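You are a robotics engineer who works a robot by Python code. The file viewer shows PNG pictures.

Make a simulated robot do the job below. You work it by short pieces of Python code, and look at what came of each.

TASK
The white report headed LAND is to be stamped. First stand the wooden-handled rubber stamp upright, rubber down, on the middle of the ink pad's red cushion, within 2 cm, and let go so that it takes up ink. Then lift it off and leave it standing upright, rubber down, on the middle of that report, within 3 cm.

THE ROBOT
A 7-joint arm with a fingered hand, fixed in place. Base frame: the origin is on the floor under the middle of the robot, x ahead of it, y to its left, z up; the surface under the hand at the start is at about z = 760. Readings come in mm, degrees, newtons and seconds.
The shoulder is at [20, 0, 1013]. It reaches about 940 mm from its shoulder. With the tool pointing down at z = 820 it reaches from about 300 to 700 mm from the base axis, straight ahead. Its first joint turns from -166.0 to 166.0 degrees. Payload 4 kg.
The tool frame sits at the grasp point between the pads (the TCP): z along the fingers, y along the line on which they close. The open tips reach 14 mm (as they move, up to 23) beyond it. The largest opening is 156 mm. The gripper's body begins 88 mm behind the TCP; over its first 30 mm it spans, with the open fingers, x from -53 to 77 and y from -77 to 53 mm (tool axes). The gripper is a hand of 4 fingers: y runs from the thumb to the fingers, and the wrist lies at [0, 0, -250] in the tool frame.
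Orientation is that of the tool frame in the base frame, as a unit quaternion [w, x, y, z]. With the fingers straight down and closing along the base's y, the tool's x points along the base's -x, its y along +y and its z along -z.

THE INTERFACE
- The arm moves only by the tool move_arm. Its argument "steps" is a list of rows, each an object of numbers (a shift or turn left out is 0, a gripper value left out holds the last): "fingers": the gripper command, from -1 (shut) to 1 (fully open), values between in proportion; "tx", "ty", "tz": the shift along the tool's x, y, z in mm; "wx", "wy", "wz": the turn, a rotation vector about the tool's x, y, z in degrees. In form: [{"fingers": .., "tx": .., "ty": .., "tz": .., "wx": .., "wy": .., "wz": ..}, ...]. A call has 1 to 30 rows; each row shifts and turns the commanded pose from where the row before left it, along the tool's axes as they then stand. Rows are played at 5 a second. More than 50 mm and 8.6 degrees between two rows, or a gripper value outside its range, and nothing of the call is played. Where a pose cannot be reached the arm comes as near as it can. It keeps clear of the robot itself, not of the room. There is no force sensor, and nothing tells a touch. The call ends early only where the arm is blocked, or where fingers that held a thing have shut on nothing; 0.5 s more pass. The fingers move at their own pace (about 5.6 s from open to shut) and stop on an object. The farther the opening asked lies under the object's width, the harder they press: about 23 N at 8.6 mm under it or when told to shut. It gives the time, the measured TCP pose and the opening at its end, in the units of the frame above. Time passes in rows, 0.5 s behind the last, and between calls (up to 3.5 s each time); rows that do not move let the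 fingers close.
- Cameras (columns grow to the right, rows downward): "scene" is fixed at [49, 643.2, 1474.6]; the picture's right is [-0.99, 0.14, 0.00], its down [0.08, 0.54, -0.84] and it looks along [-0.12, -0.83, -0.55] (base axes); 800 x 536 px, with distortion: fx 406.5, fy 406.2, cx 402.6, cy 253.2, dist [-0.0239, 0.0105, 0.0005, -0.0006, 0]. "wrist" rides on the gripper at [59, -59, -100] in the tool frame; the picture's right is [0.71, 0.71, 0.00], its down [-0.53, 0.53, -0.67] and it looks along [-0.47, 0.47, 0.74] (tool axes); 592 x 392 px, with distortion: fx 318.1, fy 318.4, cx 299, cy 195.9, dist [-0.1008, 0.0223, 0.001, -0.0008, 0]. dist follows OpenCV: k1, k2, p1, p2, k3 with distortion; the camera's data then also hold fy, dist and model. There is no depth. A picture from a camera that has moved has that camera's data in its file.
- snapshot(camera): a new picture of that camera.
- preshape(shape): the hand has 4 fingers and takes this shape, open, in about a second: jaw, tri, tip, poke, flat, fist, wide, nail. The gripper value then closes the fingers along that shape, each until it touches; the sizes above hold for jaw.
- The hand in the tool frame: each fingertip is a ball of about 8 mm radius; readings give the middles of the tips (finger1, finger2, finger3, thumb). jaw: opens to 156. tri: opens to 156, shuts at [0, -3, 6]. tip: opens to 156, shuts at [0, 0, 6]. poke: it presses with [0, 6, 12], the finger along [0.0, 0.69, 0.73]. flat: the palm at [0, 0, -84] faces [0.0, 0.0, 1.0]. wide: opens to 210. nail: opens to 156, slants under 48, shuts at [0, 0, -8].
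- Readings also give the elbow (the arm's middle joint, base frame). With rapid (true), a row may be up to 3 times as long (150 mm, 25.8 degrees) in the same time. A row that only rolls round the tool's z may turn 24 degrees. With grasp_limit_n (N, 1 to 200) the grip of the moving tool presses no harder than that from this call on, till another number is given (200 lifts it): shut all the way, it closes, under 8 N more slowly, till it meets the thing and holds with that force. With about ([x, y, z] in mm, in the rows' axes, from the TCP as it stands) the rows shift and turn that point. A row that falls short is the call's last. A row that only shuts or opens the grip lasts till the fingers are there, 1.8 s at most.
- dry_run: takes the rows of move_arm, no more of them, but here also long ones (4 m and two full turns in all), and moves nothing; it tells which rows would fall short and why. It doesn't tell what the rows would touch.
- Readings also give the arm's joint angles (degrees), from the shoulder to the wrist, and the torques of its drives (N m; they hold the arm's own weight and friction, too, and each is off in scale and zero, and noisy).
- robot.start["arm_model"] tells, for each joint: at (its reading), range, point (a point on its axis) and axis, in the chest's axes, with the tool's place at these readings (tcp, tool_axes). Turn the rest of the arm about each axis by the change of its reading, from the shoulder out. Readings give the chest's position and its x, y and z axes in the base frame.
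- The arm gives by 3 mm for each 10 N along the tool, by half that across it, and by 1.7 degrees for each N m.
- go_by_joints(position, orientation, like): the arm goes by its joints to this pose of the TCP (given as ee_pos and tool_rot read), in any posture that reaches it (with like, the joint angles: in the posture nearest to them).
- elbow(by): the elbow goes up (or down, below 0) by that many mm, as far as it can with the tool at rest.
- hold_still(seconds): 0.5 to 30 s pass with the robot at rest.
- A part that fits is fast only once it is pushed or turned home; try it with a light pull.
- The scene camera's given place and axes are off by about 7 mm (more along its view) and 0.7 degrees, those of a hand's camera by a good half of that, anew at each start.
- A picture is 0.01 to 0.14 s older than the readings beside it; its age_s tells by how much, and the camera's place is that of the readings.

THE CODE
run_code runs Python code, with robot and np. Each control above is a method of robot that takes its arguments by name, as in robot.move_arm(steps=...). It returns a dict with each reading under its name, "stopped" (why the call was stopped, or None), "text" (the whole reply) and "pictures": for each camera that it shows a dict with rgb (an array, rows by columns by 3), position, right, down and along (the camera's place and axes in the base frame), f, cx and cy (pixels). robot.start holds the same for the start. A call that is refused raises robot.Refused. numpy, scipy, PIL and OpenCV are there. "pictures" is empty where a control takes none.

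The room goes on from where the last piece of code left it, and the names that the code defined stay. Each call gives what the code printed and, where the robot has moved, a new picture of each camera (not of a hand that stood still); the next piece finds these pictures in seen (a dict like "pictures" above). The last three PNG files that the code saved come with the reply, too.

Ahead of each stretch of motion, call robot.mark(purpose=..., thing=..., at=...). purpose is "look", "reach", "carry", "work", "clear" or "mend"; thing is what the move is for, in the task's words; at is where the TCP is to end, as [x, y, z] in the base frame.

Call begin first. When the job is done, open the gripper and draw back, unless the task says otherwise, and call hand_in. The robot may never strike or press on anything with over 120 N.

Request:
begin()

```text
The code runs in /workdir/runs/start0.
t: 0.0
ee_pos: [434.9, -211.8, 952.7]
tool_rot: [0.001, 0.001, 1.0, 0.0]
width: 155.9
shape: jaw
fingertips: [[85.7, 0.3, 6.4], [-0.1, 86.1, 6.5], [-85.9, -0.4, 6.1], [-0.2, -85.9, 6.1]]
joint angles: [-32.3, 42.6, -83.4, 99.6, -136.7, -78.5, 30.6]
joint torques: [-0.17, -12.5, -5.67, -6.8, 0.12, -0.03, -0.02]
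elbow: [229.6, 88.6, 1250.5]
chest position: [-1.2, 0.8, 1012.0]
chest axes: [[1.0, -0.0004, 0.0], [0.0004, 1.0, 0.0], [0.0, 0.0, 1.0]]
at 0 s; pictures: scene, wrist
```

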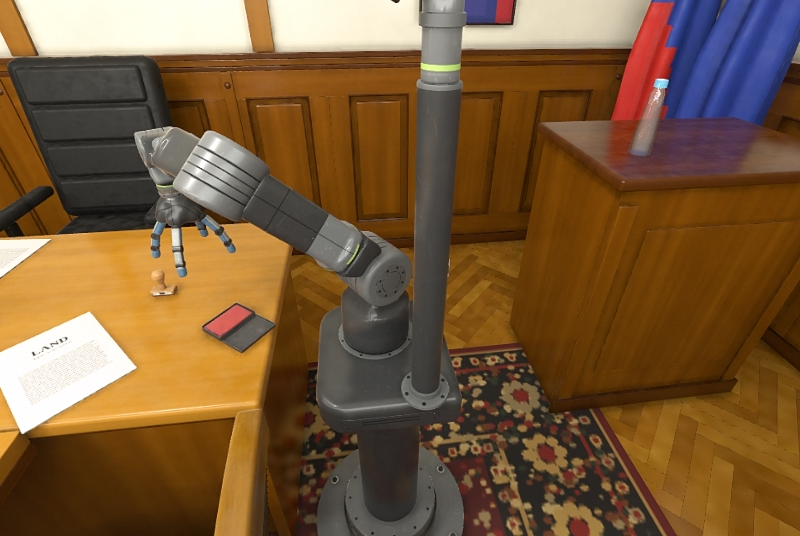

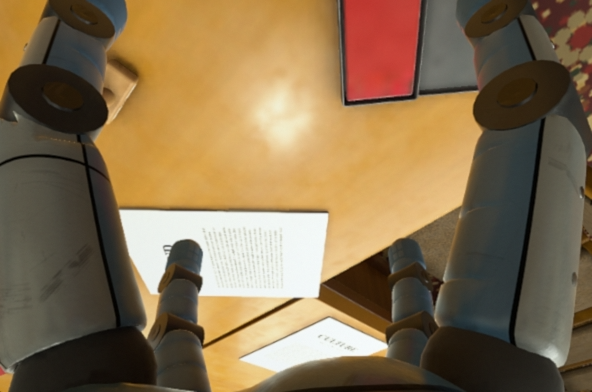

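```python
import numpy as np, cv2
from PIL import Image
S=robot.start
print({k:v for k,v in S.items() if k not in('pictures',)})
for c,p in S['pictures'].items():
    print(c,{k:v for k,v in p.items() if k!='rgb'})
sc=S['pictures']['scene']['rgb']; wr=S['pictures']['wrist']['rgb']
def crop(img,x0,y0,x1,y1,s,name):
    Image.fromarray(img[y0:y1,x0:x1]).resize(((x1-x0)*s,(y1-y0)*s),Image.BICUBIC).save(name)
crop(sc,130,250,290,360,7,'a.png')
crop(sc,0,290,160,450,6,'b.png')
crop(wr,0,0,592,392,2,'c.png')
```

```text
{'stopped': None, 'text': 't: 0.0\nee_pos: [434.9, -211.8, 952.7]\ntool_rot: [0.001, 0.001, 1.0, 0.0]\nwidth: 155.9\nshape: jaw\nfingertips: [[85.7, 0.3, 6.4], [-0.1, 86.1, 6.5], [-85.9, -0.4, 6.1], [-0.2, -85.9, 6.1]]\njoint angles: [-32.3, 42.6, -83.4, 99.6, -136.7, -78.5, 30.6]\njoint torques: [-0.17, -12.5, -5.67, -6.8, 0.12, -0.03, -0.02]\nelbow: [229.6, 88.6, 1250.5]\nchest position: [-1.2, 0.8, 1012.0]\nchest axes: [[1.0, -0.0004, 0.0], [0.0004, 1.0, 0.0], [0.0, 0.0, 1.0]]', 't': 0.0, 'ee_pos': [434.9, -211.8, 952.7], 'tool_rot': [0.001, 0.001, 1.0, 0.0], 'width': 155.9, 'shape': 'jaw', 'fingertips': [[85.7, 0.3, 6.4], [-0.1, 86.1, 6.5], [-85.9, -0.4, 6.1], [-0.2, -85.9, 6.1]], 'joint angles': [-32.3, 42.6, -83.4, 99.6, -136.7, -78.5, 30.6], 'joint torques': [-0.17, -12.5, -5.67, -6.8, 0.12, -0.03, -0.02], 'elbow': [229.6, 88.6, 1250.5], 'chest position': [-1.2, 0.8, 1012.0], 'chest axes': [[1.0, -0.0004, 0.0], [0.0004, 1.0, 0.0], [0.0, 0.0, 1.0]], 'arm_model': {'at': [-32.35, 42.6, -83.42, 99.59, -136.65, -78.47, 30.6], 'range': [[-164.0, 164.0], [-84.0, 118.0], [-147.0, 147.0], [2.0, 147.0], [-164.0, 164.0], [-115.0, 55.0], [-172.0, 172.0]], 'point': [[20.0, 0.0, -164.7], [20.0, 0.0, 0.0], [75.9, 35.4, 71.9], [228.7, 88.4, 236.8], [311.7, -1.6, 240.2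], [435.3, -210.5, 190.9], [435.4, -210.5, 120.9]], 'axis': [[0.0, 0.0, -1.0], [-0.5351, 0.8448, 0.0], [0.5719, 0.3622, 0.7361], [0.5564, 0.4881, -0.6725], [0.4991, -0.8433, -0.1991], [-0.8606, -0.5093, -0.0003], [0.0007, -0.0005, -1.0]], 'slides': [False, False, False, False, False, False, False], 'tcp': [435.5, -210.6, -59.5], 'tool_axes': [[-1.0, -0.0002, -0.0007], [-0.0002, 1.0, -0.0005], [0.0007, -0.0005, -1.0]]}}
scene {'position': array([  49. ,  643.2, 1474.6]), 'right': array([-0.9905,  0.1376,  0.    ]), 'down': array([ 0.0751,  0.5405, -0.838 ]), 'along': array([-0.1153, -0.83  , -0.5457]), 'f': 406.5, 'cx': 402.6, 'cy': 253.2, 'fy': 406.2, 'dist': array([-0.0239,  0.0105,  0.0005, -0.0006,  0.    ]), 'model': 'radial', 'age_s': 0.053}
wrist {'position': array([ 376.5, -270.7, 1054.2]), 'right': array([-7.068e-01,  7.074e-01,  6.000e-04]), 'down': array([0.5263, 0.5253, 0.6687]), 'along': array([ 0.4728,  0.4729, -0.7435]), 'f': 318.1, 'cx': 299.0, 'cy': 195.9, 'fy': 318.4, 'dist': array([-0.1008,  0.0223,  0.001 , -0.0008,  0.    ]), 'model': 'radial', 'age_s': 0.053}
at 0 s; pictures: a.png, b.png, c.png
```

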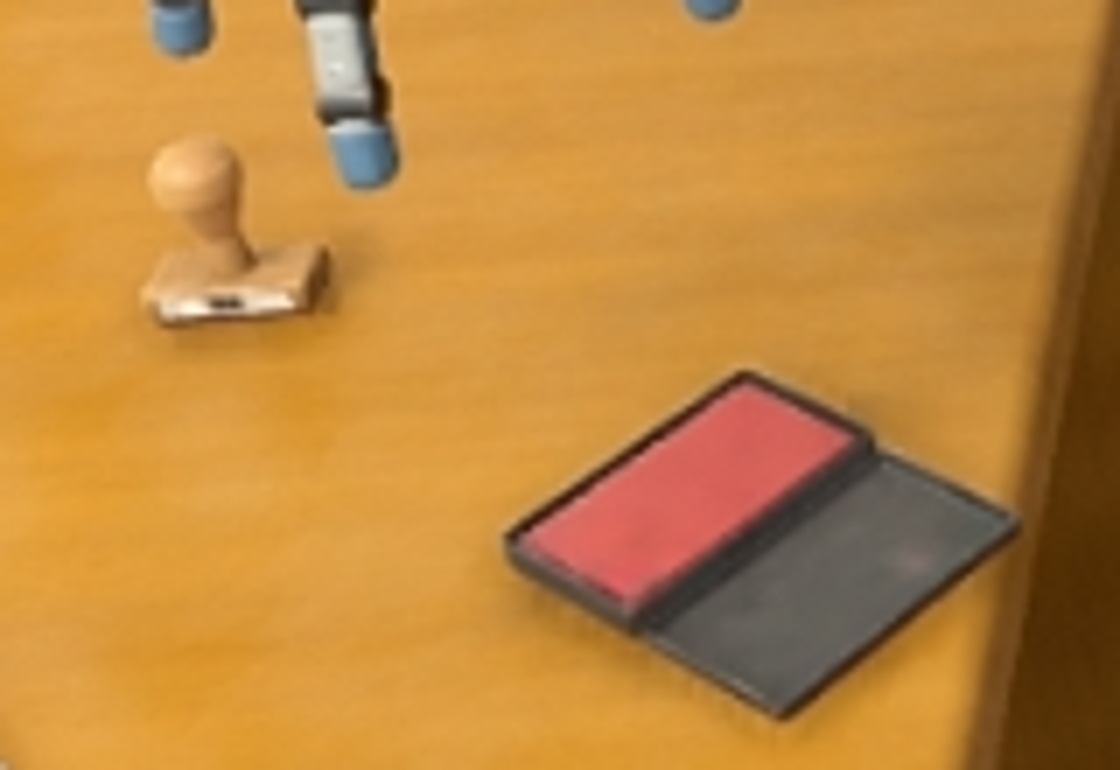

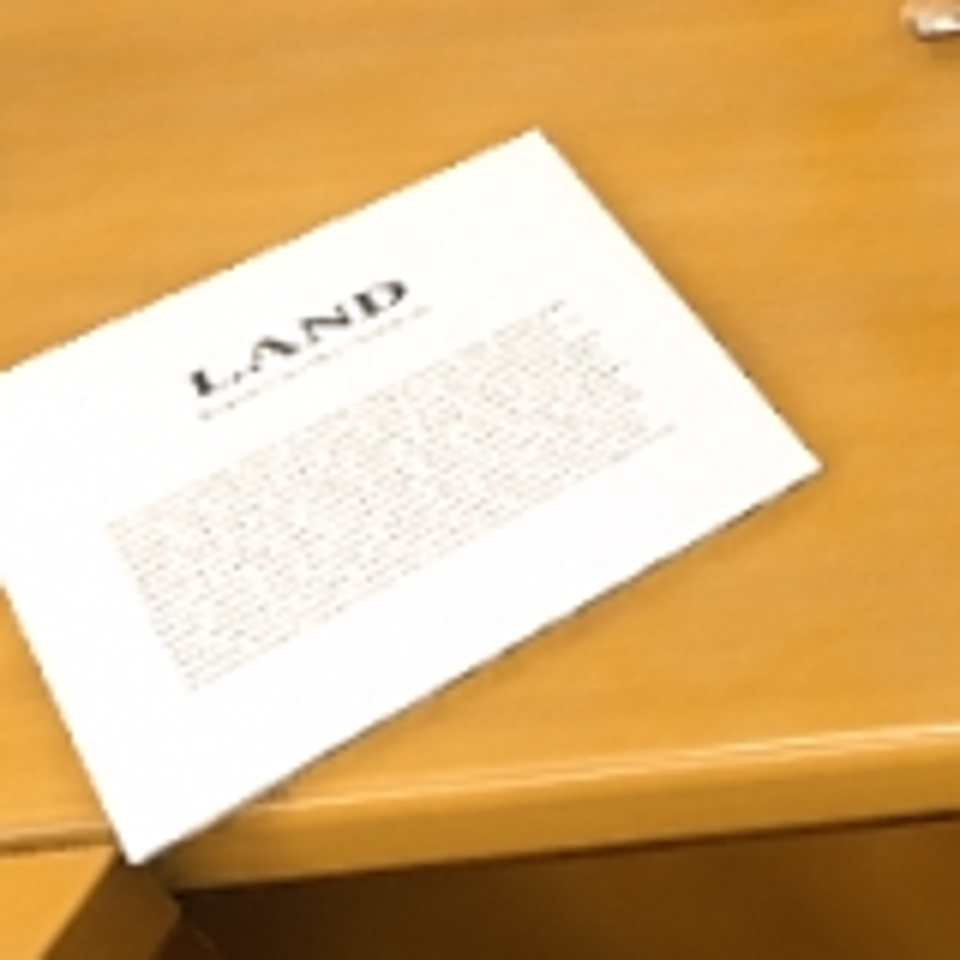

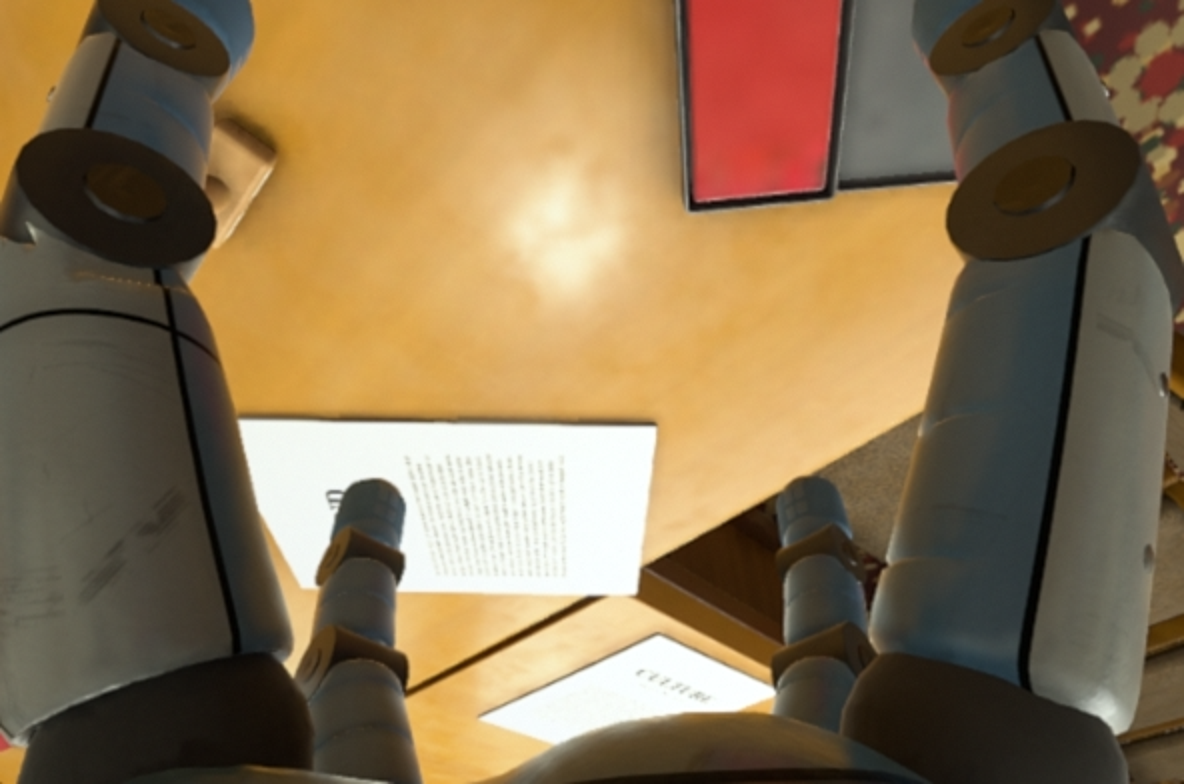

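```python
def K(p): return np.array([[p['f'],0,p['cx']],[0,p['fy'],p['cy']],[0,0,1]])
def Rc(p): return np.stack([p['right'],p['down'],p['along']],1)
def ray(p,uv):
    n=cv2.undistortPoints(np.array([[uv]],float),K(p),np.array(p['dist']))[0,0]
    d=Rc(p)@np.array([n[0],n[1],1.]); return np.array(p['position']),d/np.linalg.norm(d)
def onz(p,uv,z):
    o,d=ray(p,uv); return o+d*(z-o[2])/d[2]
def proj(p,X):
    Xc=(np.atleast_2d(X)-p['position'])@Rc(p)
    return cv2.projectPoints(Xc.astype(float),np.zeros(3),np.zeros(3),K(p),np.array(p['dist']))[0][:,0]
def tri(obs):
    A=np.zeros((3,3));b=np.zeros(3);rs=[]
    for p,uv in obs:
        o,d=ray(p,uv);M=np.eye(3)-np.outer(d,d);A+=M;b+=M@o;rs.append((o,M))
    X=np.linalg.solve(A,b)
    return X,[round(float(np.linalg.norm(M@(X-o))),1) for o,M in rs]
np.set_printoptions(precision=1,suppress=True)
P0=S['pictures']['scene'];W0=S['pictures']['wrist']
def ca(u,v): return (130+(u+.5)/7-.5,250+(v+.5)/7-.5)
def cb(u,v): return ((u+.5)/6-.5,290+(v+.5)/6-.5)
def cc(u,v): return ((u+.5)/2-.5,(v+.5)/2-.5)
print('paper BR',tri([(P0,cb(823,465)),(W0,cc(656,425))]))
print('paper BL',tri([(P0,cb(135,866)),(W0,cc(637,595))]))
print('pad corner 1',tri([(P0,ca(503,540)),(W0,cc(688,211))]))
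print('pad corner 2',tri([(P0,ca(630,615)),(W0,cc(833,196))]))
for n,uv in dict(TR=cb(537,128),BR=cb(823,465),BL=cb(135,866),e1=cb(0,372),e2=cb(0,585)).items(): print(n,onz(P0,uv,762))
for n,uv in dict(BR=cc(656,425),BL=cc(637,595),TL=cc(302,588),e=cc(240,419)).items(): print('w',n,onz(W0,uv,762))
for uv in [(750,384),(855,437),(627,606),(520,540)]: print('cushion',onz(P0,ca(*uv),772))
for uv in [(160,324),(312,312),(330,275)]: print('stamp bottom',onz(P0,ca(*uv),760))
for uv in [(142,293),(298,287),(325,245),(172,252)]: print('stamp top',onz(P0,ca(*uv),778))
print(tri([(P0,ca(298,287)),(W0,cc(275,155))]))
print(tri([(P0,ca(325,245)),(W0,cc(220,118))]))
from scipy.spatial.transform import Rotation as Rot
def Rq(q): return Rot.from_quat([q[1],q[2],q[3],q[0]]).as_matrix()
R0=Rq(S['tool_rot']);tips=np.array(S['fingertips'])@R0.T+S['ee_pos']
print(proj(P0,tips)); print(proj(W0,tips))
im=cv2.resize(sc[200:310,130:260],None,fx=8,fy=8,interpolation=cv2.INTER_CUBIC)
for u,v in proj(P0,tips): cv2.circle(im,(int((u-130+.5)*8),int((v-200+.5)*8)),3,(255,0,0),-1)
Image.fromarray(im).save('a.png')
```

```text
paper BR (array([550.3, -46.2, 772.1]), [0.4, 0.4])
paper BL (array([699.5,  97.5, 771.2]), [1.7, 1.7])
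pad corner 1 (array([ 438.2, -149.3,  783.6]), [2.1, 2.1])
pad corner 2 (array([ 386. , -107.3,  781.4]), [1.8, 1.8])
TR [ 762.5 -277.1  762. ]
BR [558.  -56.3 762. ]
BL [710.4  89.2 762. ]
e1 [ 900.  -150.2  762. ]
e2 [829.2 -37.6 762. ]
w BR [556.1 -38.3 762. ]
w BL [707.5 108.  762. ]
w TL [ 913.7 -106.3  762. ]
w e [ 746.7 -236.2  762. ]
cushion [ 372.1 -238.7  772. ]
cushion [ 327.2 -202.1  772. ]
cushion [ 390.8 -122.1  772. ]
cushion [ 436.4 -161.4  772. ]
stamp bottom [ 619.5 -323.9  760. ]
stamp bottom [ 561.4 -323.6  760. ]
stamp bottom [ 562.  -347.9  760. ]
stamp top [ 619.4 -321.   778. ]
stamp top [ 559.2 -316.5  778. ]
stamp top [ 557.4 -343.8  778. ]
stamp top [ 617.4 -347.4  778. ]
(array([ 547.8, -298.4,  790.2]), [2.0, 2.0])
(array([ 546.3, -323.2,  792.2]), [0.6, 0.6])
[[228.  254.7]
 [178.7 279. ]
 [152.2 259.8]
 [200.5 238.6]]
[[489.4  23.4]
 [407.2 257.8]
 [190.5 258. ]
 [108.8  22. ]]
at 0 s; pictures: a.png
```

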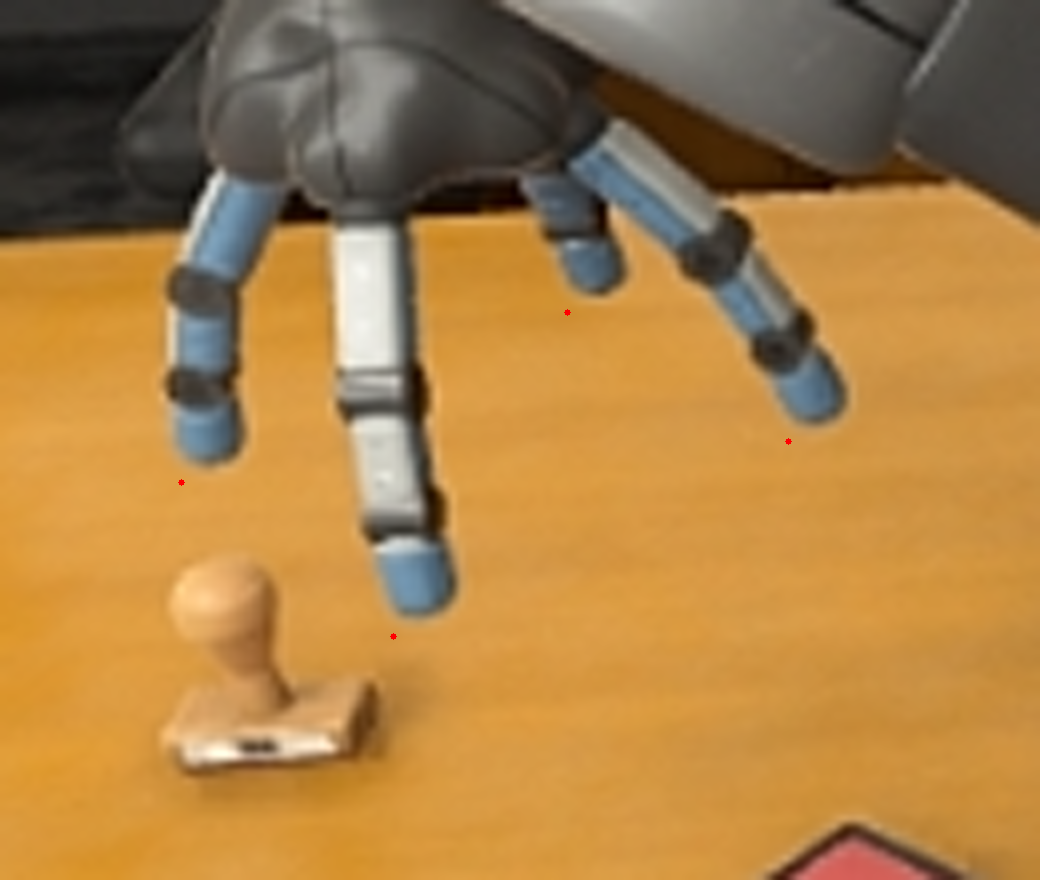

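```python
def zoom(img,x0,y0,x1,y1,s,name,pts=(),gam=1.0,grid=10):
    im=cv2.resize(np.ascontiguousarray(img[y0:y1,x0:x1]),None,fx=s,fy=s,interpolation=cv2.INTER_CUBIC)
    if gam!=1: im=(255*(im/255.)**gam).astype(np.uint8)
    for x in range(-(-x0//grid)*grid,x1,grid):
        X=int((x-x0+.5)*s);cv2.line(im,(X,0),(X,8),(0,255,0),1);cv2.putText(im,str(x),(X-12,22),0,.4,(0,255,0),1)
    for y in range(-(-y0//grid)*grid,y1,grid):
        Y=int((y-y0+.5)*s);cv2.line(im,(0,Y),(8,Y),(0,255,0),1);cv2.putText(im,str(y),(10,Y+4),0,.4,(0,255,0),1)
    for u,v in pts: cv2.circle(im,(int((u-x0+.5)*s),int((v-y0+.5)*s)),2,(0,0,255),-1)
    Image.fromarray(im).save(name)
    return lambda u,v:(x0+(u+.5)/s-.5,y0+(v+.5)/s-.5)
za=zoom(wr,140,200,450,320,4,'a.png',proj(W0,tips),.7)
zb=zoom(wr,320,0,490,120,6,'b.png',gam=.7)
zc=zoom(sc,140,260,190,305,20,'c.png')
```

```text
at 0 s; pictures: a.png, b.png, c.png
```

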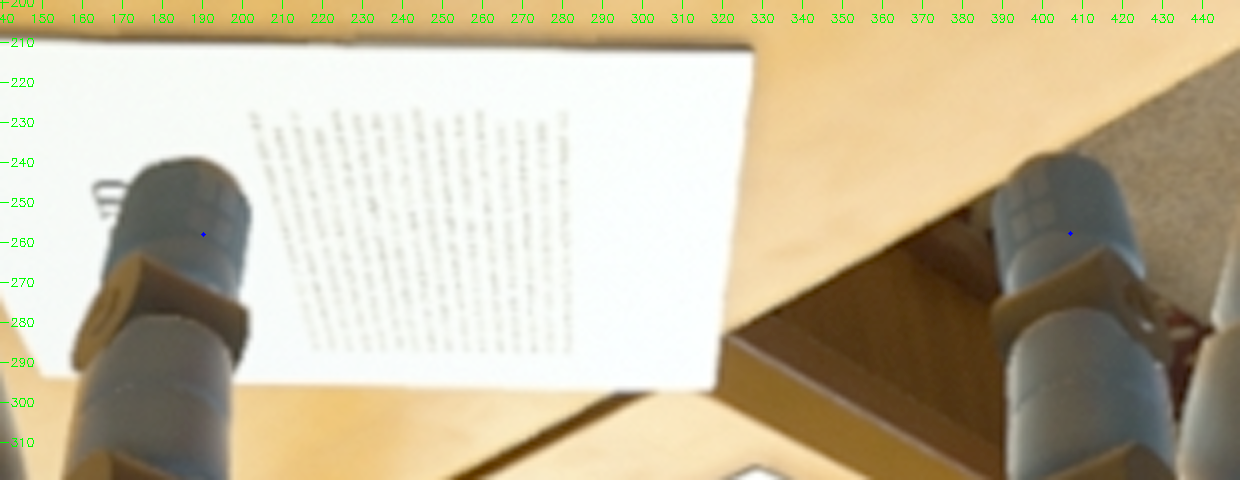

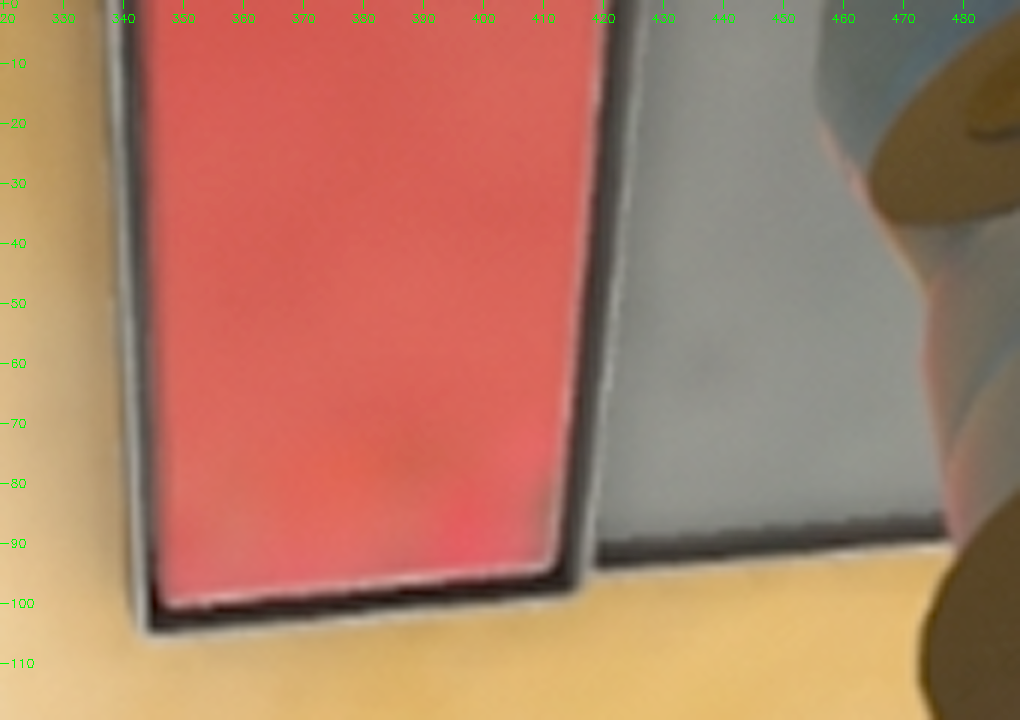

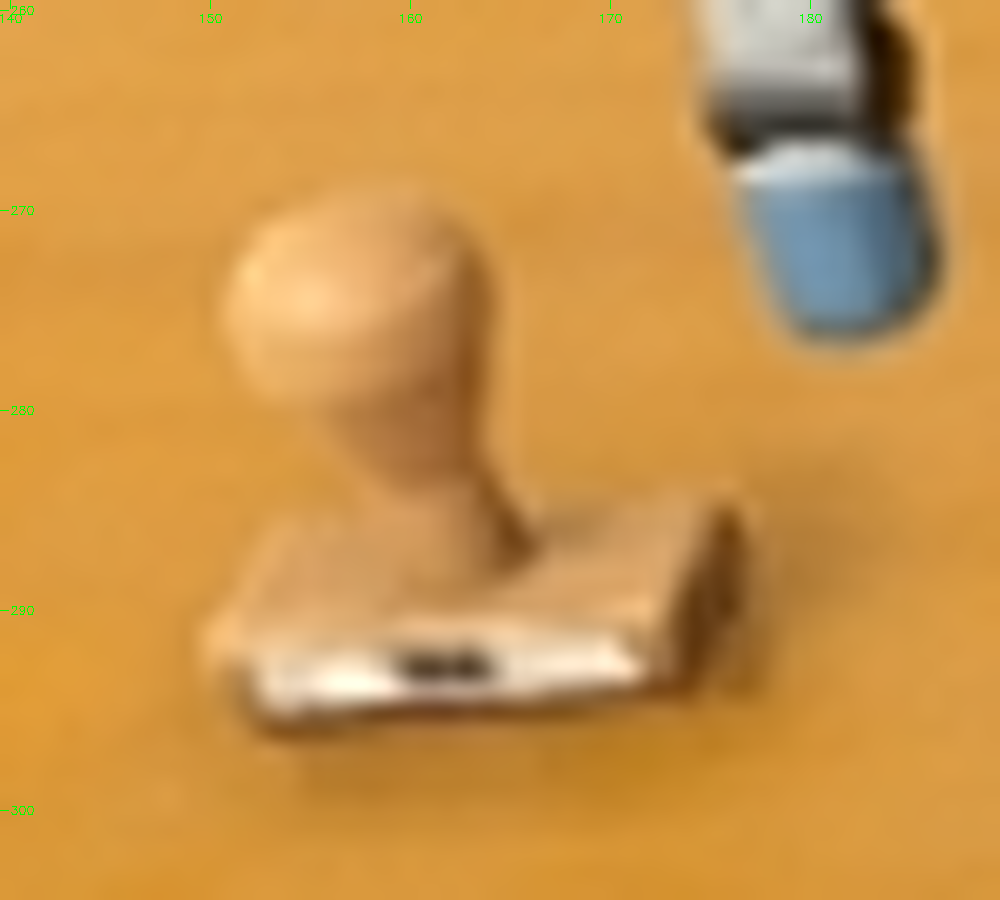

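```python
from scipy.optimize import least_squares
def adj(p,d):
    q=dict(p);R=Rc(p);u,_,vt=np.linalg.svd(R);R=u@vt
    q['position']=np.array(p['position'])+R@d[:3]
    R2=R@Rot.from_rotvec(np.radians(d[3:6])).as_matrix()
    q['right'],q['down'],q['along']=R2.T;return q
def c8(u,v): return (130+(u+.5)/8-.5,200+(v+.5)/8-.5)
known=[('s',P0,tips[0],c8(813,391),.6),('s',P0,tips[1],c8(419,581),.6),('s',P0,tips[2],c8(209,430),.6),('s',P0,tips[3],c8(596,264),.6),
       ('w',W0,tips[1],za(1058,213),2),('w',W0,tips[2],za(187,219),2)]
feats={'BR':[('s',P0,cb(823,465)),('w',W0,za(754,52))],
 'BL':[('s',P0,cb(135,866)),('w',W0,za(714,389))],
 'p1':[('s',P0,ca(503,540)),('w',W0,zb(140,640))],
 'p2':[('s',P0,ca(630,617)),('w',W0,zb(584,597))],
 's1':[('s',P0,zc(660,610)),('w',W0,cc(275,155))],
 's2':[('s',P0,zc(720,495)),('w',W0,cc(220,118))]}
def solve(extra=None,verbose=True):
    names=list(feats)
    X0=[tri([(p,uv) for _,p,uv in feats[n]])[0] for n in names]
    def res(x):
        D={'s':x[:6],'w':x[6:12]};r=list(x[:6]/[5,5,8,.5,.5,.5])+list(x[6:12]/[2.5,2.5,4,.3,.3,.3])
        for c,p,X,uv,s in known: r+=list((proj(adj(p,D[c]),X)[0]-uv)/s)
        Xs=dict(zip(names,x[12:].reshape(-1,3)))
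        for n in names:
            for c,p,uv in feats[n]: r+=list((proj(adj(p,D[c]),Xs[n])[0]-uv)/(.6 if c=='s' else 1.))
        if extra: r+=extra(Xs)
        return np.array(r)
    s=least_squares(res,np.r_[np.zeros(12),np.ravel(X0)])
    C=np.linalg.inv(s.jac.T@s.jac);sd=np.sqrt(np.diag(C))
    Xs=dict(zip(names,s.x[12:].reshape(-1,3)))
    if verbose:
        print('cost',s.cost,'n',len(s.fun),np.round(s.x[:12],2).tolist())
        for i,n in enumerate(names):print(n,Xs[n],sd[12+3*i:15+3*i])
    return s.x[:6],s.x[6:12],Xs
ds,dw,Xs=solve(lambda X:[(X['BR'][2]-X['BL'][2])/.5,(X['BR'][2]-762)/5])
P=adj(P0,ds);W=adj(W0,dw)
zp=Xs['BR'][2]
TR=onz(P,cb(537,128),zp);TL=onz(W,za(42,376),zp)
print(TR,TL,(TR+Xs['BL'])/2,(TL+Xs['BR'])/2,np.linalg.norm(TR-Xs['BR']),np.linalg.norm(Xs['BL']-Xs['BR']))
cu=np.array([onz(P,ca(*uv),Xs['p1'][2]) for uv in [(748,370),(874,436),(630,617),(503,540)]]);print(cu,cu.mean(0))
zt=Xs['s1'][2]
st=np.array([onz(P,zc(*uv),zt) for uv in [(200,650),(660,610),(720,495),(280,525)]]);print(st,st.mean(0))
for z in (810,815,820,825,830): print(onz(P,zc(357,302),z))
print([onz(P,zc(*uv),760) for uv in [(262,742),(690,700),(745,600)]])
```

```text
cost 5.122800118775002 n 50 [-2.89, 2.57, -2.95, -0.54, -0.15, -0.42, 1.38, 2.39, 0.88, -0.06, 0.06, -0.21]
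BR [556.8 -33.8 762.6] [1.7 1.7 2. ]
BL [706.7 110.6 762.6] [2.6 2.3 2. ]
p1 [ 444.9 -139.7  771.1] [1.3 1.4 2.1]
p2 [389.4 -95.4 770.9] [1.3 1.6 1.9]
s1 [ 560.4 -297.3  771.3] [2.1 1.9 3. ]
s2 [ 561.9 -324.6  770.8] [2.3 2.2 3.2]
[ 756.7 -246.4  762.6] [ 917.  -102.2  762.6] [731.7 -67.9 762.6] [736.9 -68.  762.6] 291.8380591880187 208.0657973289233
[[ 376.6 -223.1  771.1]
 [ 323.1 -179.1  771.1]
 [ 390.2  -95.2  771.1]
 [ 443.4 -139.4  771.1]] [ 383.3 -159.2  771.1]
[[ 622.  -297.3  771.3]
 [ 562.2 -298.6  771.3]
 [ 562.5 -324.5  771.3]
 [ 621.5 -325.1  771.3]] [ 592.1 -311.4  771.3]
[ 598.1 -322.3  810. ]
[ 594. -315.  815.]
[ 589.9 -307.7  820. ]
[ 585.8 -300.4  825. ]
[ 581.7 -293.1  830. ]
[array([ 615.1, -290.5,  760. ]), array([ 559.7, -292.6,  760. ]), array([ 559.3, -314.7,  760. ])]
at 0 s; pictures: none, as the robot has not moved
```

```python
Rdown=np.diag([-1.,1,-1])
def Rz(a): return Rot.from_euler('z',a,degrees=True).as_matrix()
def ori(yaw,tilt,az):
    # fingers lean toward azimuth az
    ax=np.array([np.sin(np.radians(az)),-np.cos(np.radians(az)),0])
    return Rot.from_rotvec(ax*np.radians(tilt)).as_matrix()@Rz(yaw)@Rdown
def row(p,R,p2,R2,f=None):
    t=R.T@(np.array(p2)-p);w=np.degrees(Rot.from_matrix(R.T@R2).as_rotvec())
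    d=dict(zip(['tx','ty','tz','wx','wy','wz'],map(float,np.r_[t,w])))
    if f is not None:d['fingers']=float(f)
    return d
def rows(p,R,poses):
    out=[];p=np.array(p,float)
    for q in poses:
        out.append(row(p,R,*q));p=np.array(q[0],float);R=q[1]
    return out
print(ori(0,10,0)[:,2].tolist())
for tilt in (0,6,8,10,12,14):
    Rg=ori(0,tilt,-47)
    poses=[((592,-311,880),Rg),((592,-311,817),Rg),((592,-311,880),Rg),((383,-159,880),Rz(51)@Rg),((383,-159,828),Rz(51)@Rg),((383,-159,870),Rz(51)@Rg),((735,-68,860),Rz(44)@Rg),((735,-68,818),Rz(44)@Rg),((715,-68,910),Rz(44)@Rg)]
    r=robot.dry_run(steps=rows(S['ee_pos'],R0,poses))
    print(tilt,r['text'])
```

```text
[0.17364817766693033, 0.0, -0.9848077530122081]
0 would fall short: row 7, 8, 9 (row 7: the arm is stretched; short by 34.0 mm and 1.0 degrees; no clear posture reaches the last pose from here; it does with the tool turned by [-22.0, -21.0, 0.0] degrees about the base axes)
fingertips at the last pose, as now bent (base frame): [[653.0, -126.0, 905.0], [655.0, -5.0, 905.0], [777.0, -6.0, 905.0], [775.0, -128.0, 905.0]]
6 would fall short: row 7 (row 7: the arm is stretched; short by 6.0 mm and 0.0 degrees; another posture of the arm reaches the last pose)
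fingertips at the last pose, as now bent (base frame): [[654.0, -126.0, 899.0], [656.0, -5.0, 898.0], [777.0, -6.0, 911.0], [775.0, -128.0, 911.0]]
8 every row is in reach
fingertips at the last pose, as now bent (base frame): [[655.0, -126.0, 897.0], [657.0, -5.0, 896.0], [777.0, -6.0, 913.0], [775.0, -128.0, 913.0]]
10 every row is in reach
fingertips at the last pose, as now bent (base frame): [[655.0, -126.0, 895.0], [657.0, -5.0, 894.0], [777.0, -6.0, 915.0], [775.0, -128.0, 916.0]]
12 every row is in reach
fingertips at the last pose, as now bent (base frame): [[656.0, -126.0, 893.0], [658.0, -5.0, 892.0], [777.0, -6.0, 917.0], [775.0, -128.0, 918.0]]
14 every row is in reach
fingertips at the last pose, as now bent (base frame): [[657.0, -126.0, 891.0], [659.0, -5.0, 890.0], [777.0, -6.0, 919.0], [775.0, -128.0, 920.0]]
at 0 s; pictures: scene, wrist
```

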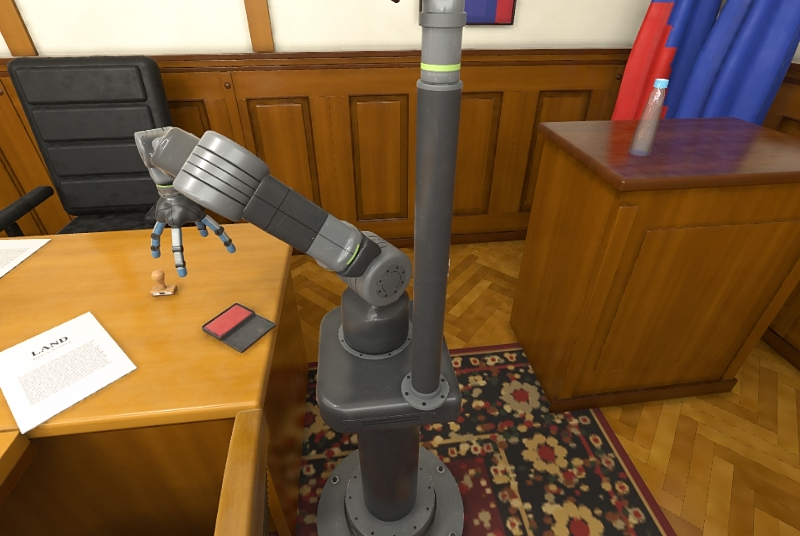

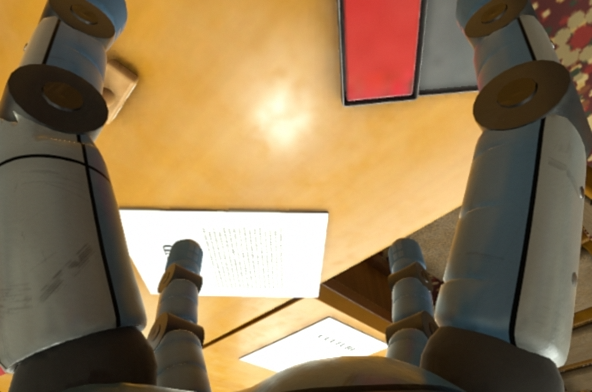

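```python
from scipy.special import comb
def fw(w): return w/78.-1
def bez(C,s):
    C=np.array(C,float);n=len(C)-1
    return sum(comb(n,i)*(1-s)**(n-i)*s**i*C[i] for i in range(n+1))
def path(C,Ra,Rb,n,f=None,rspan=(0,1),fspan=(0,1)):
    ss=np.linspace(0,1,400);pts=np.array([bez(C,s) for s in ss]);L=np.r_[0,np.cumsum(np.linalg.norm(np.diff(pts,axis=0),axis=1))]
    rv=Rot.from_matrix(Rb@Ra.T).as_rotvec();out=[]
    sm=lambda t:(lambda t:t*t*(3-2*t))(np.clip(t,0,1))
    for i in range(1,n+1):
        t=i/n;s=np.interp(sm(t)*L[-1],L,ss)
        R=Rot.from_rotvec(rv*sm((t-rspan[0])/(rspan[1]-rspan[0]))).as_matrix()@Ra
        ff=None if f is None else f[0]+(f[1]-f[0])*np.clip((t-fspan[0])/(fspan[1]-fspan[0]),0,1)
        out.append((bez(C,s),R,ff))
    return out
log=[S]
def cur(): return np.array(log[-1]['ee_pos']),Rq(log[-1]['tool_rot'])
def go(poses,frm=None,**kw):
    p,R=frm or cur();r=robot.move_arm(steps=rows(p,R,poses),**kw);log.append(r);print(r['text']);return r
Rg=ori(0,10,-47);knob=np.array([592.,-311,817])
pre=knob-48*Rg[:,2]
p,R=cur()
robot.mark(purpose='reach',thing='wooden-handled rubber stamp',at=pre.tolist())
r1=go(path([p,p+[70,-45,0],pre-55*Rg[:,2],pre],R,Rg,14,f=(1,fw(76)),fspan=(0,.9)))
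```

```text
t: 3.4
ee_pos: [587.2, -302.9, 866.0]
tool_rot: [0.059, 0.0, 0.996, -0.063]
width: 74.7
shape: jaw
fingertips: [[44.3, 0.3, 5.4], [0.1, 44.9, 5.5], [-44.6, -0.7, 6.2], [0.4, -45.6, 6.1]]
joint angles: [-7.1, 62.6, -66.9, 69.2, -123.1, -70.8, 36.2]
joint torques: [-0.71, -21.71, -6.31, -5.49, 0.26, 0.21, -0.01]
elbow: [317.2, 1.4, 1147.9]
joints allow a turn about the tool's z of: [140.0, -220.0]
chest position: [-1.2, 0.8, 1012.0]
chest axes: [[1.0, 0.0, 0.0], [0.0, 1.0, 0.0], [0.0, 0.0, 1.0]]
at 3 s; pictures: scene, wrist
```

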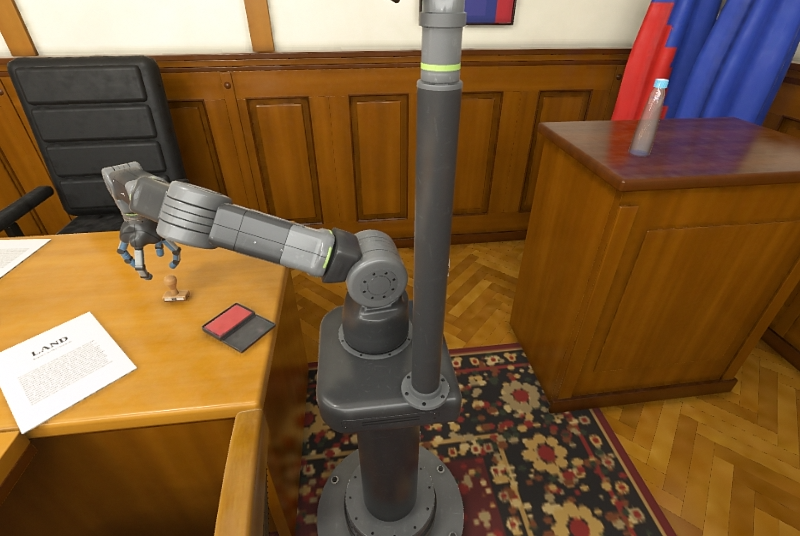

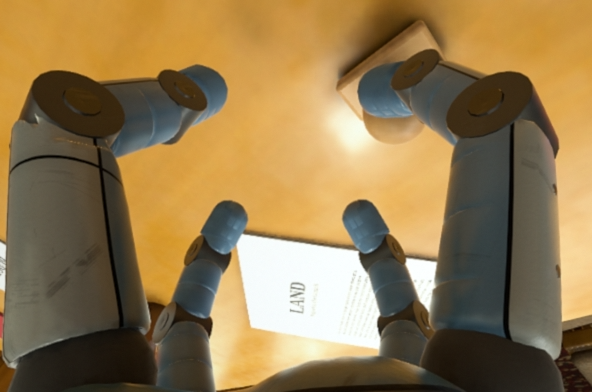

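```python
P1=seen['scene'];W1=seen['wrist']
p,R=cur();tips1=np.array(r1['fingertips'])@R.T+p
print(tips1)
za1=zoom(P1['rgb'],110,235,200,315,12,'a.png',proj(adj(P1,ds),tips1))
zb1=zoom(W1['rgb'],320,0,480,160,6,'b.png',proj(adj(W1,dw),tips1))
d=np.abs(P1['rgb'].astype(int)-sc.astype(int)).clip(0,60)*4
Image.fromarray(d.astype(np.uint8)).save('c.png')
print(r1['pictures'].keys())
```

```text
[[ 543.8 -303.6  855.4]
 [ 588.1 -259.   854.9]
 [ 632.2 -304.   865.2]
 [ 587.2 -348.9  865.7]]
dict_keys([])
at 3 s; pictures: a.png, b.png, c.png
```

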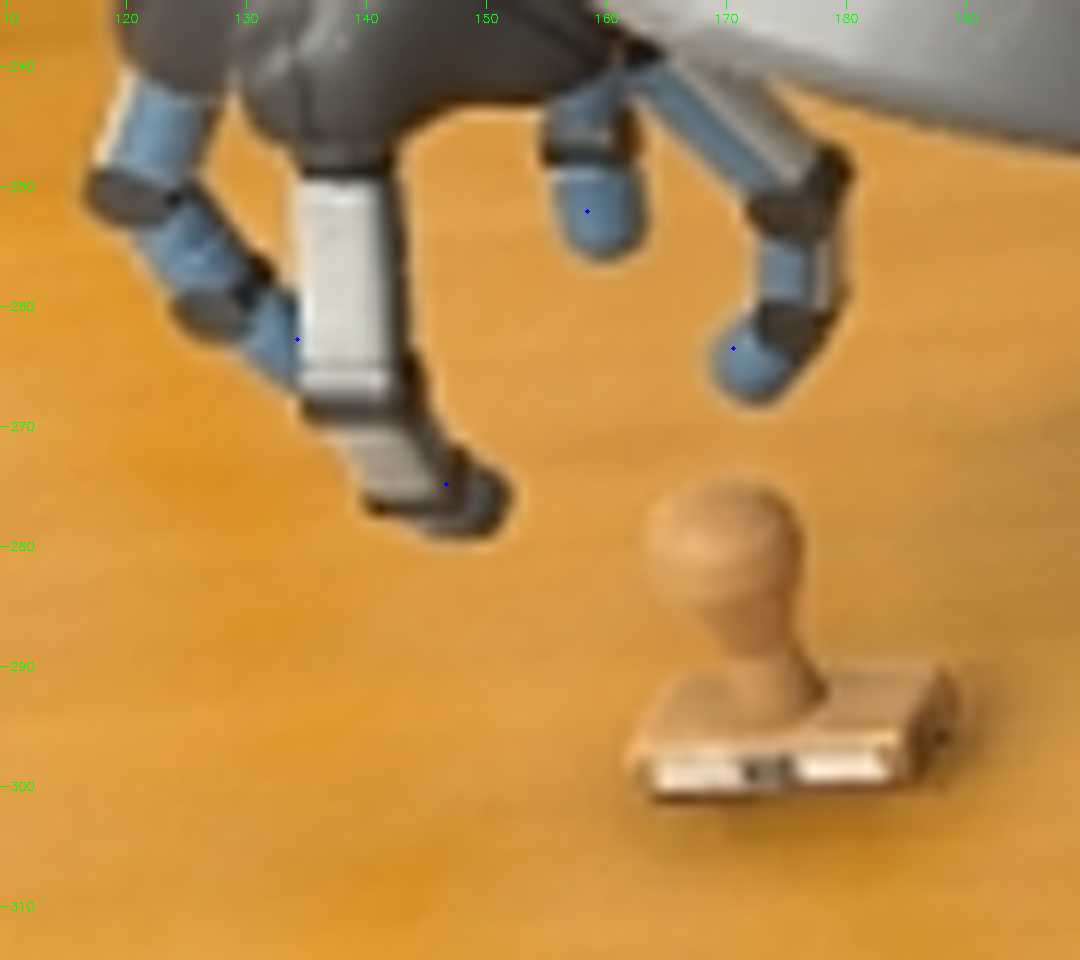

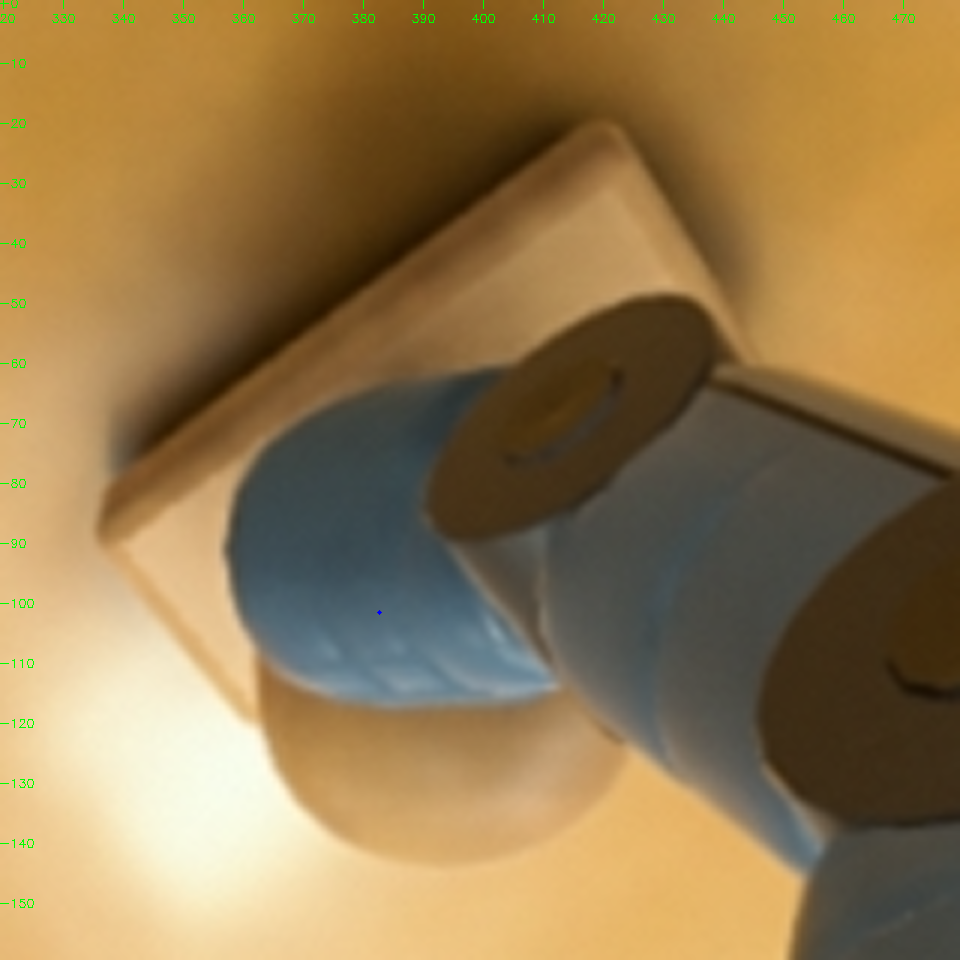

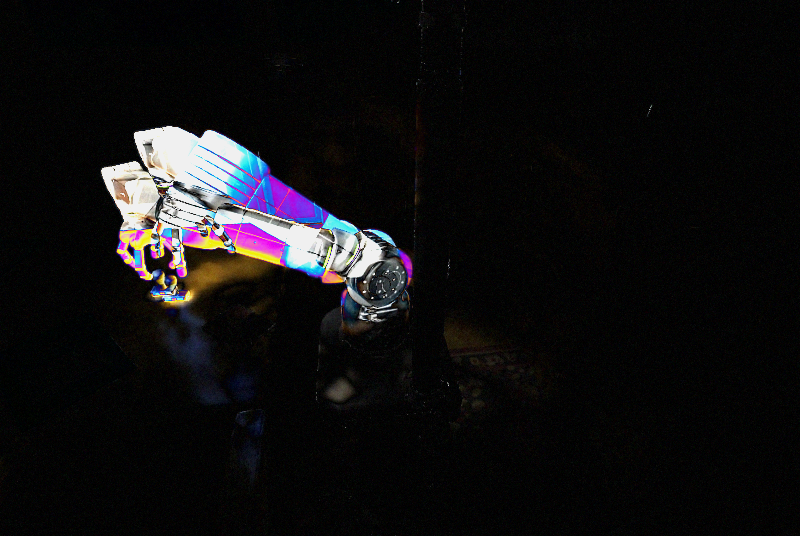

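```python
zc1=zoom(W1['rgb'],150,50,450,350,4,'a.png',proj(adj(W1,dw),tips1),grid=20)
s2=robot.snapshot(camera='scene')['pictures']['scene']
_=zoom(s2['rgb'],110,235,200,315,12,'b.png')
```

```text
at 3 s; pictures: a.png, b.png
```

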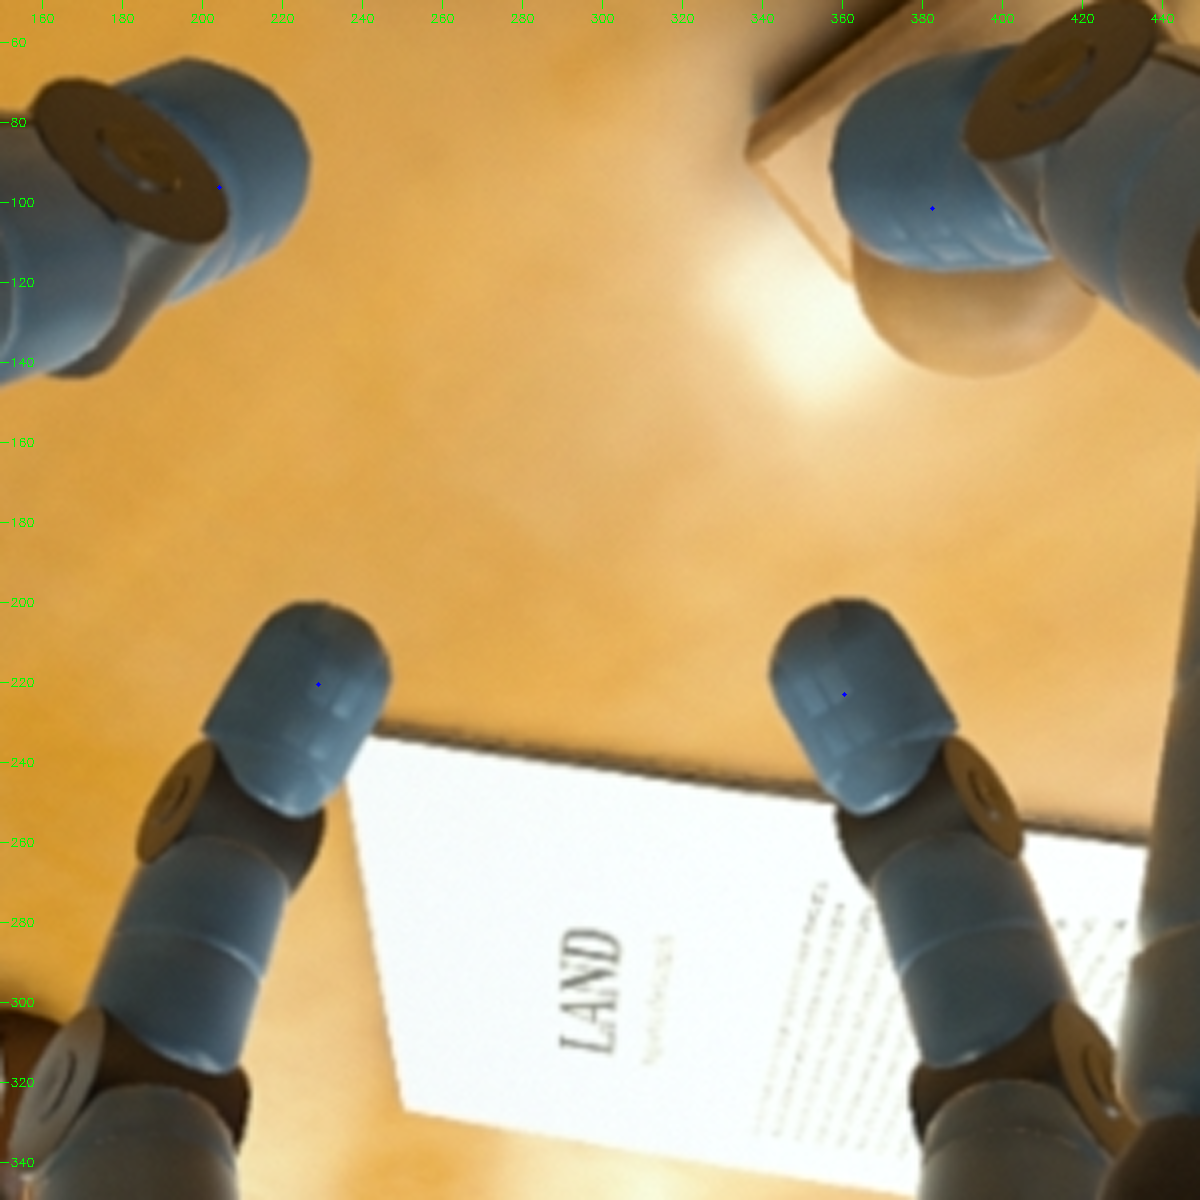

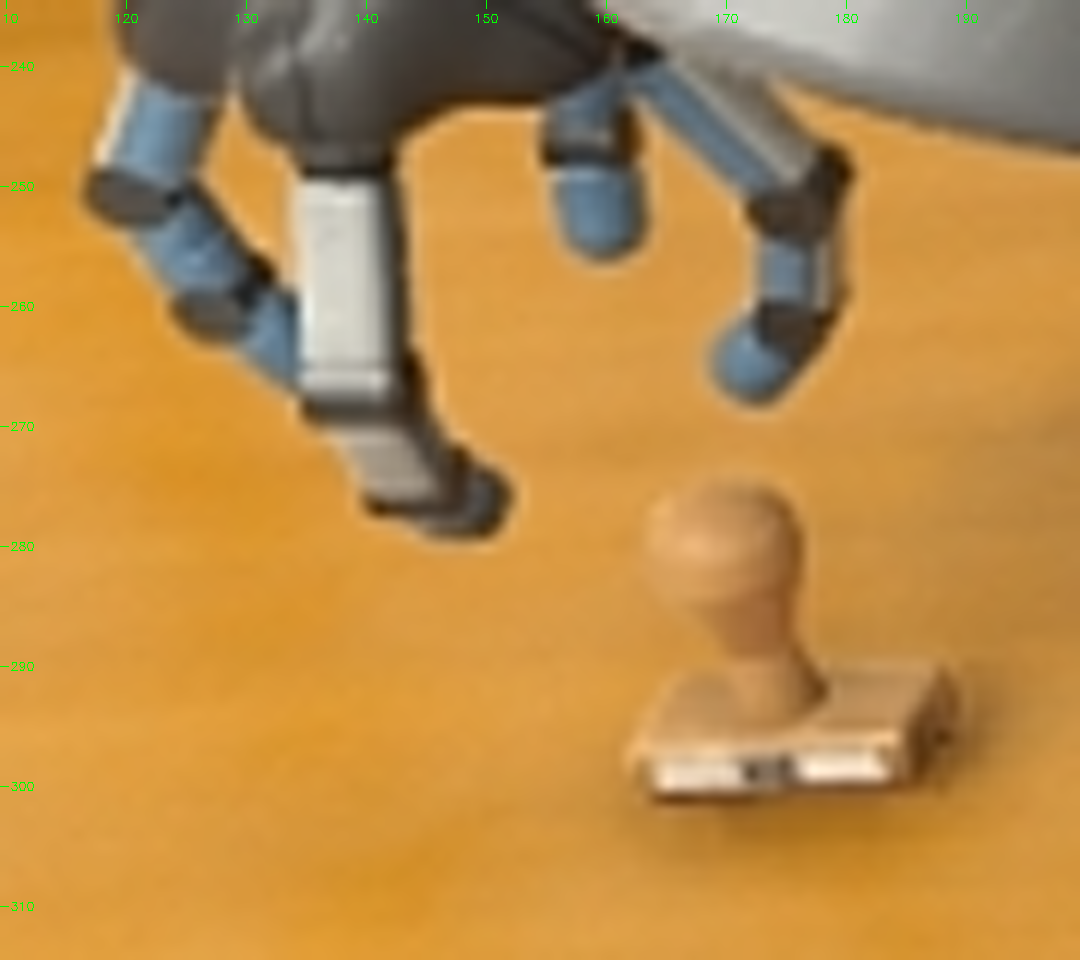

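```python
def cone(p,uvs):
    D=np.array([ray(p,uv)[1] for uv in uvs]);a=np.linalg.lstsq(D,np.ones(len(D)),rcond=None)[0]
    c=1/np.linalg.norm(a);return tuple(proj(p,p['position']+a*100)[0]),np.sqrt(1-c*c)
W1n=adj(W1,np.zeros(6));P1n=adj(P1,np.zeros(6))
kw,sw=cone(W1n,[zb1(*u) for u in [(259,670),(263,730),(290,795),(350,845),(440,866),(530,850),(595,805),(626,755)]])
ks,ss_=cone(P1n,[za1(*u) for u in [(645,550),(665,505),(730,480),(780,497),(803,545),(665,592),(700,606)]])
print(kw,sw,ks,ss_)
known+=[('s',P1,tips1[0],za1(752,364),.8),('s',P1,tips1[1],za1(468,497),1),('s',P1,tips1[3],za1(603,222),.8),
 ('w',W1,tips1[0],zc1(935,165),3),('w',W1,tips1[3],zc1(205,165),3),('w',W1,tips1[1],zc1(846,672),2),('w',W1,tips1[2],zc1(315,676),2)]
feats['TL']=[('w',W0,za(42,376)),('w',W1,zc1(404,1108))]
feats['knob']=[('s',P1,ks),('w',W1,kw)]
feats['t1']=[('s',P1,za1(940,663)),('w',W1,zb1(612,178))]
feats['t2']=[('s',P1,za1(682,678)),('w',W1,zb1(108,542))]
ds,dw,Xs=solve(lambda X:[(X['BR'][2]-X['BL'][2])/.5,(X['BR'][2]-X['TL'][2])/.5,(X['BR'][2]-762)/5,(X['t1'][2]-X['t2'][2])/.5,(X['t1'][2]-X['s1'][2])/2,(X['t1'][2]-X['s2'][2])/2])
print('r',sw*np.linalg.norm(Xs['knob']-adj(W1,dw)['position']),ss_*np.linalg.norm(Xs['knob']-adj(P1,ds)['position']))
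P=adj(P1,ds);W=adj(W1,dw)
st=np.array([onz(P,za1(*uv),Xs['t1'][2]) for uv in [(628,755),(900,735),(940,663),(682,678)]]);print(st,st.mean(0))
for c,p_,X,uv,s in known: print(c,proj(adj(p_,ds if c=='s' else dw),X)[0]-uv)
```

```text
(np.float64(394.3352280314719), np.float64(112.67702334225928)) 0.09371361258573763 (np.float64(169.93902518316418), np.float64(279.9770171854942)) 0.011990468177883714
cost 19.296610545624997 n 84 [3.17, 4.57, -0.56, -0.52, -0.54, -0.17, 1.64, 3.76, 2.0, -0.09, 0.04, -0.16]
BR [557.8 -33.  763.9] [1.5 1.6 1.8]
BL [708.1 111.2 764. ] [2.4 2.1 1.8]
p1 [ 445.9 -138.7  772.5] [1.2 1.3 1.9]
p2 [390.6 -94.4 772. ] [1.2 1.4 1.8]
s1 [ 560.7 -295.6  773.5] [1.6 1.4 2. ]
s2 [ 562.1 -322.6  773.3] [1.7 1.5 2.1]
TL [ 912.2 -102.4  764. ] [3.9 2.4 1.8]
knob [ 552.4 -280.4  820.1] [0.8 0.9 1.7]
t1 [ 523.6 -291.6  773.9] [0.8 0.9 1.5]
t2 [ 581.  -294.5  773.9] [0.9 0.8 1.5]
r 15.179385977945586 14.87577639120278
[[ 581.6 -267.2  773.9]
 [ 522.9 -266.6  773.9]
 [ 521.8 -292.5  773.9]
 [ 579.2 -294.5  773.9]] [ 551.4 -280.2  773.9]
s [0.1 0.2]
s [0.5 0.2]
s [0.6 0.1]
s [-0.  0.]
w [ 1.  -1.3]
w [-0.5 -3.3]
s [-0.7 -1. ]
s [-0.9 -0.7]
s [-0.3 -0.5]
w [-0.6  5.7]
w [2.  0.7]
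w [-0.3  2.5]
w [-0.2 -0.8]
at 3 s; pictures: none, as the robot has not moved
```

```python
knob=np.array([552.2,-280.4,820]);g=knob-4*Rg[:,2]
p,R=cur()
robot.mark(purpose='reach',thing='wooden-handled rubber stamp',at=g.tolist())
r2=go(path([p,g-42*Rg[:,2],g],R,Rg,9,f=(fw(76),fw(54)),fspan=(.4,1)))
```

```text
t: 5.8
ee_pos: [551.3, -280.7, 823.3]
tool_rot: [0.059, 0.0, 0.996, -0.063]
width: 52.3
shape: jaw
fingertips: [[33.6, 0.4, 6.1], [-0.7, 33.4, 5.6], [-32.3, -0.1, 5.4], [-0.2, -35.3, 6.0]]
joint angles: [-14.0, 60.6, -66.2, 84.2, -121.2, -62.7, 30.6]
joint torques: [-0.64, -18.93, -7.0, -5.17, 0.23, 0.21, -0.01]
elbow: [310.8, 37.4, 1159.1]
joints allow a turn about the tool's z of: [140.0, -220.0]
chest position: [-1.2, 0.8, 1012.0]
chest axes: [[1.0, 0.0, 0.0], [0.0, 1.0, 0.0], [0.0, 0.0, 1.0]]
at 6 s; pictures: scene, wrist
```

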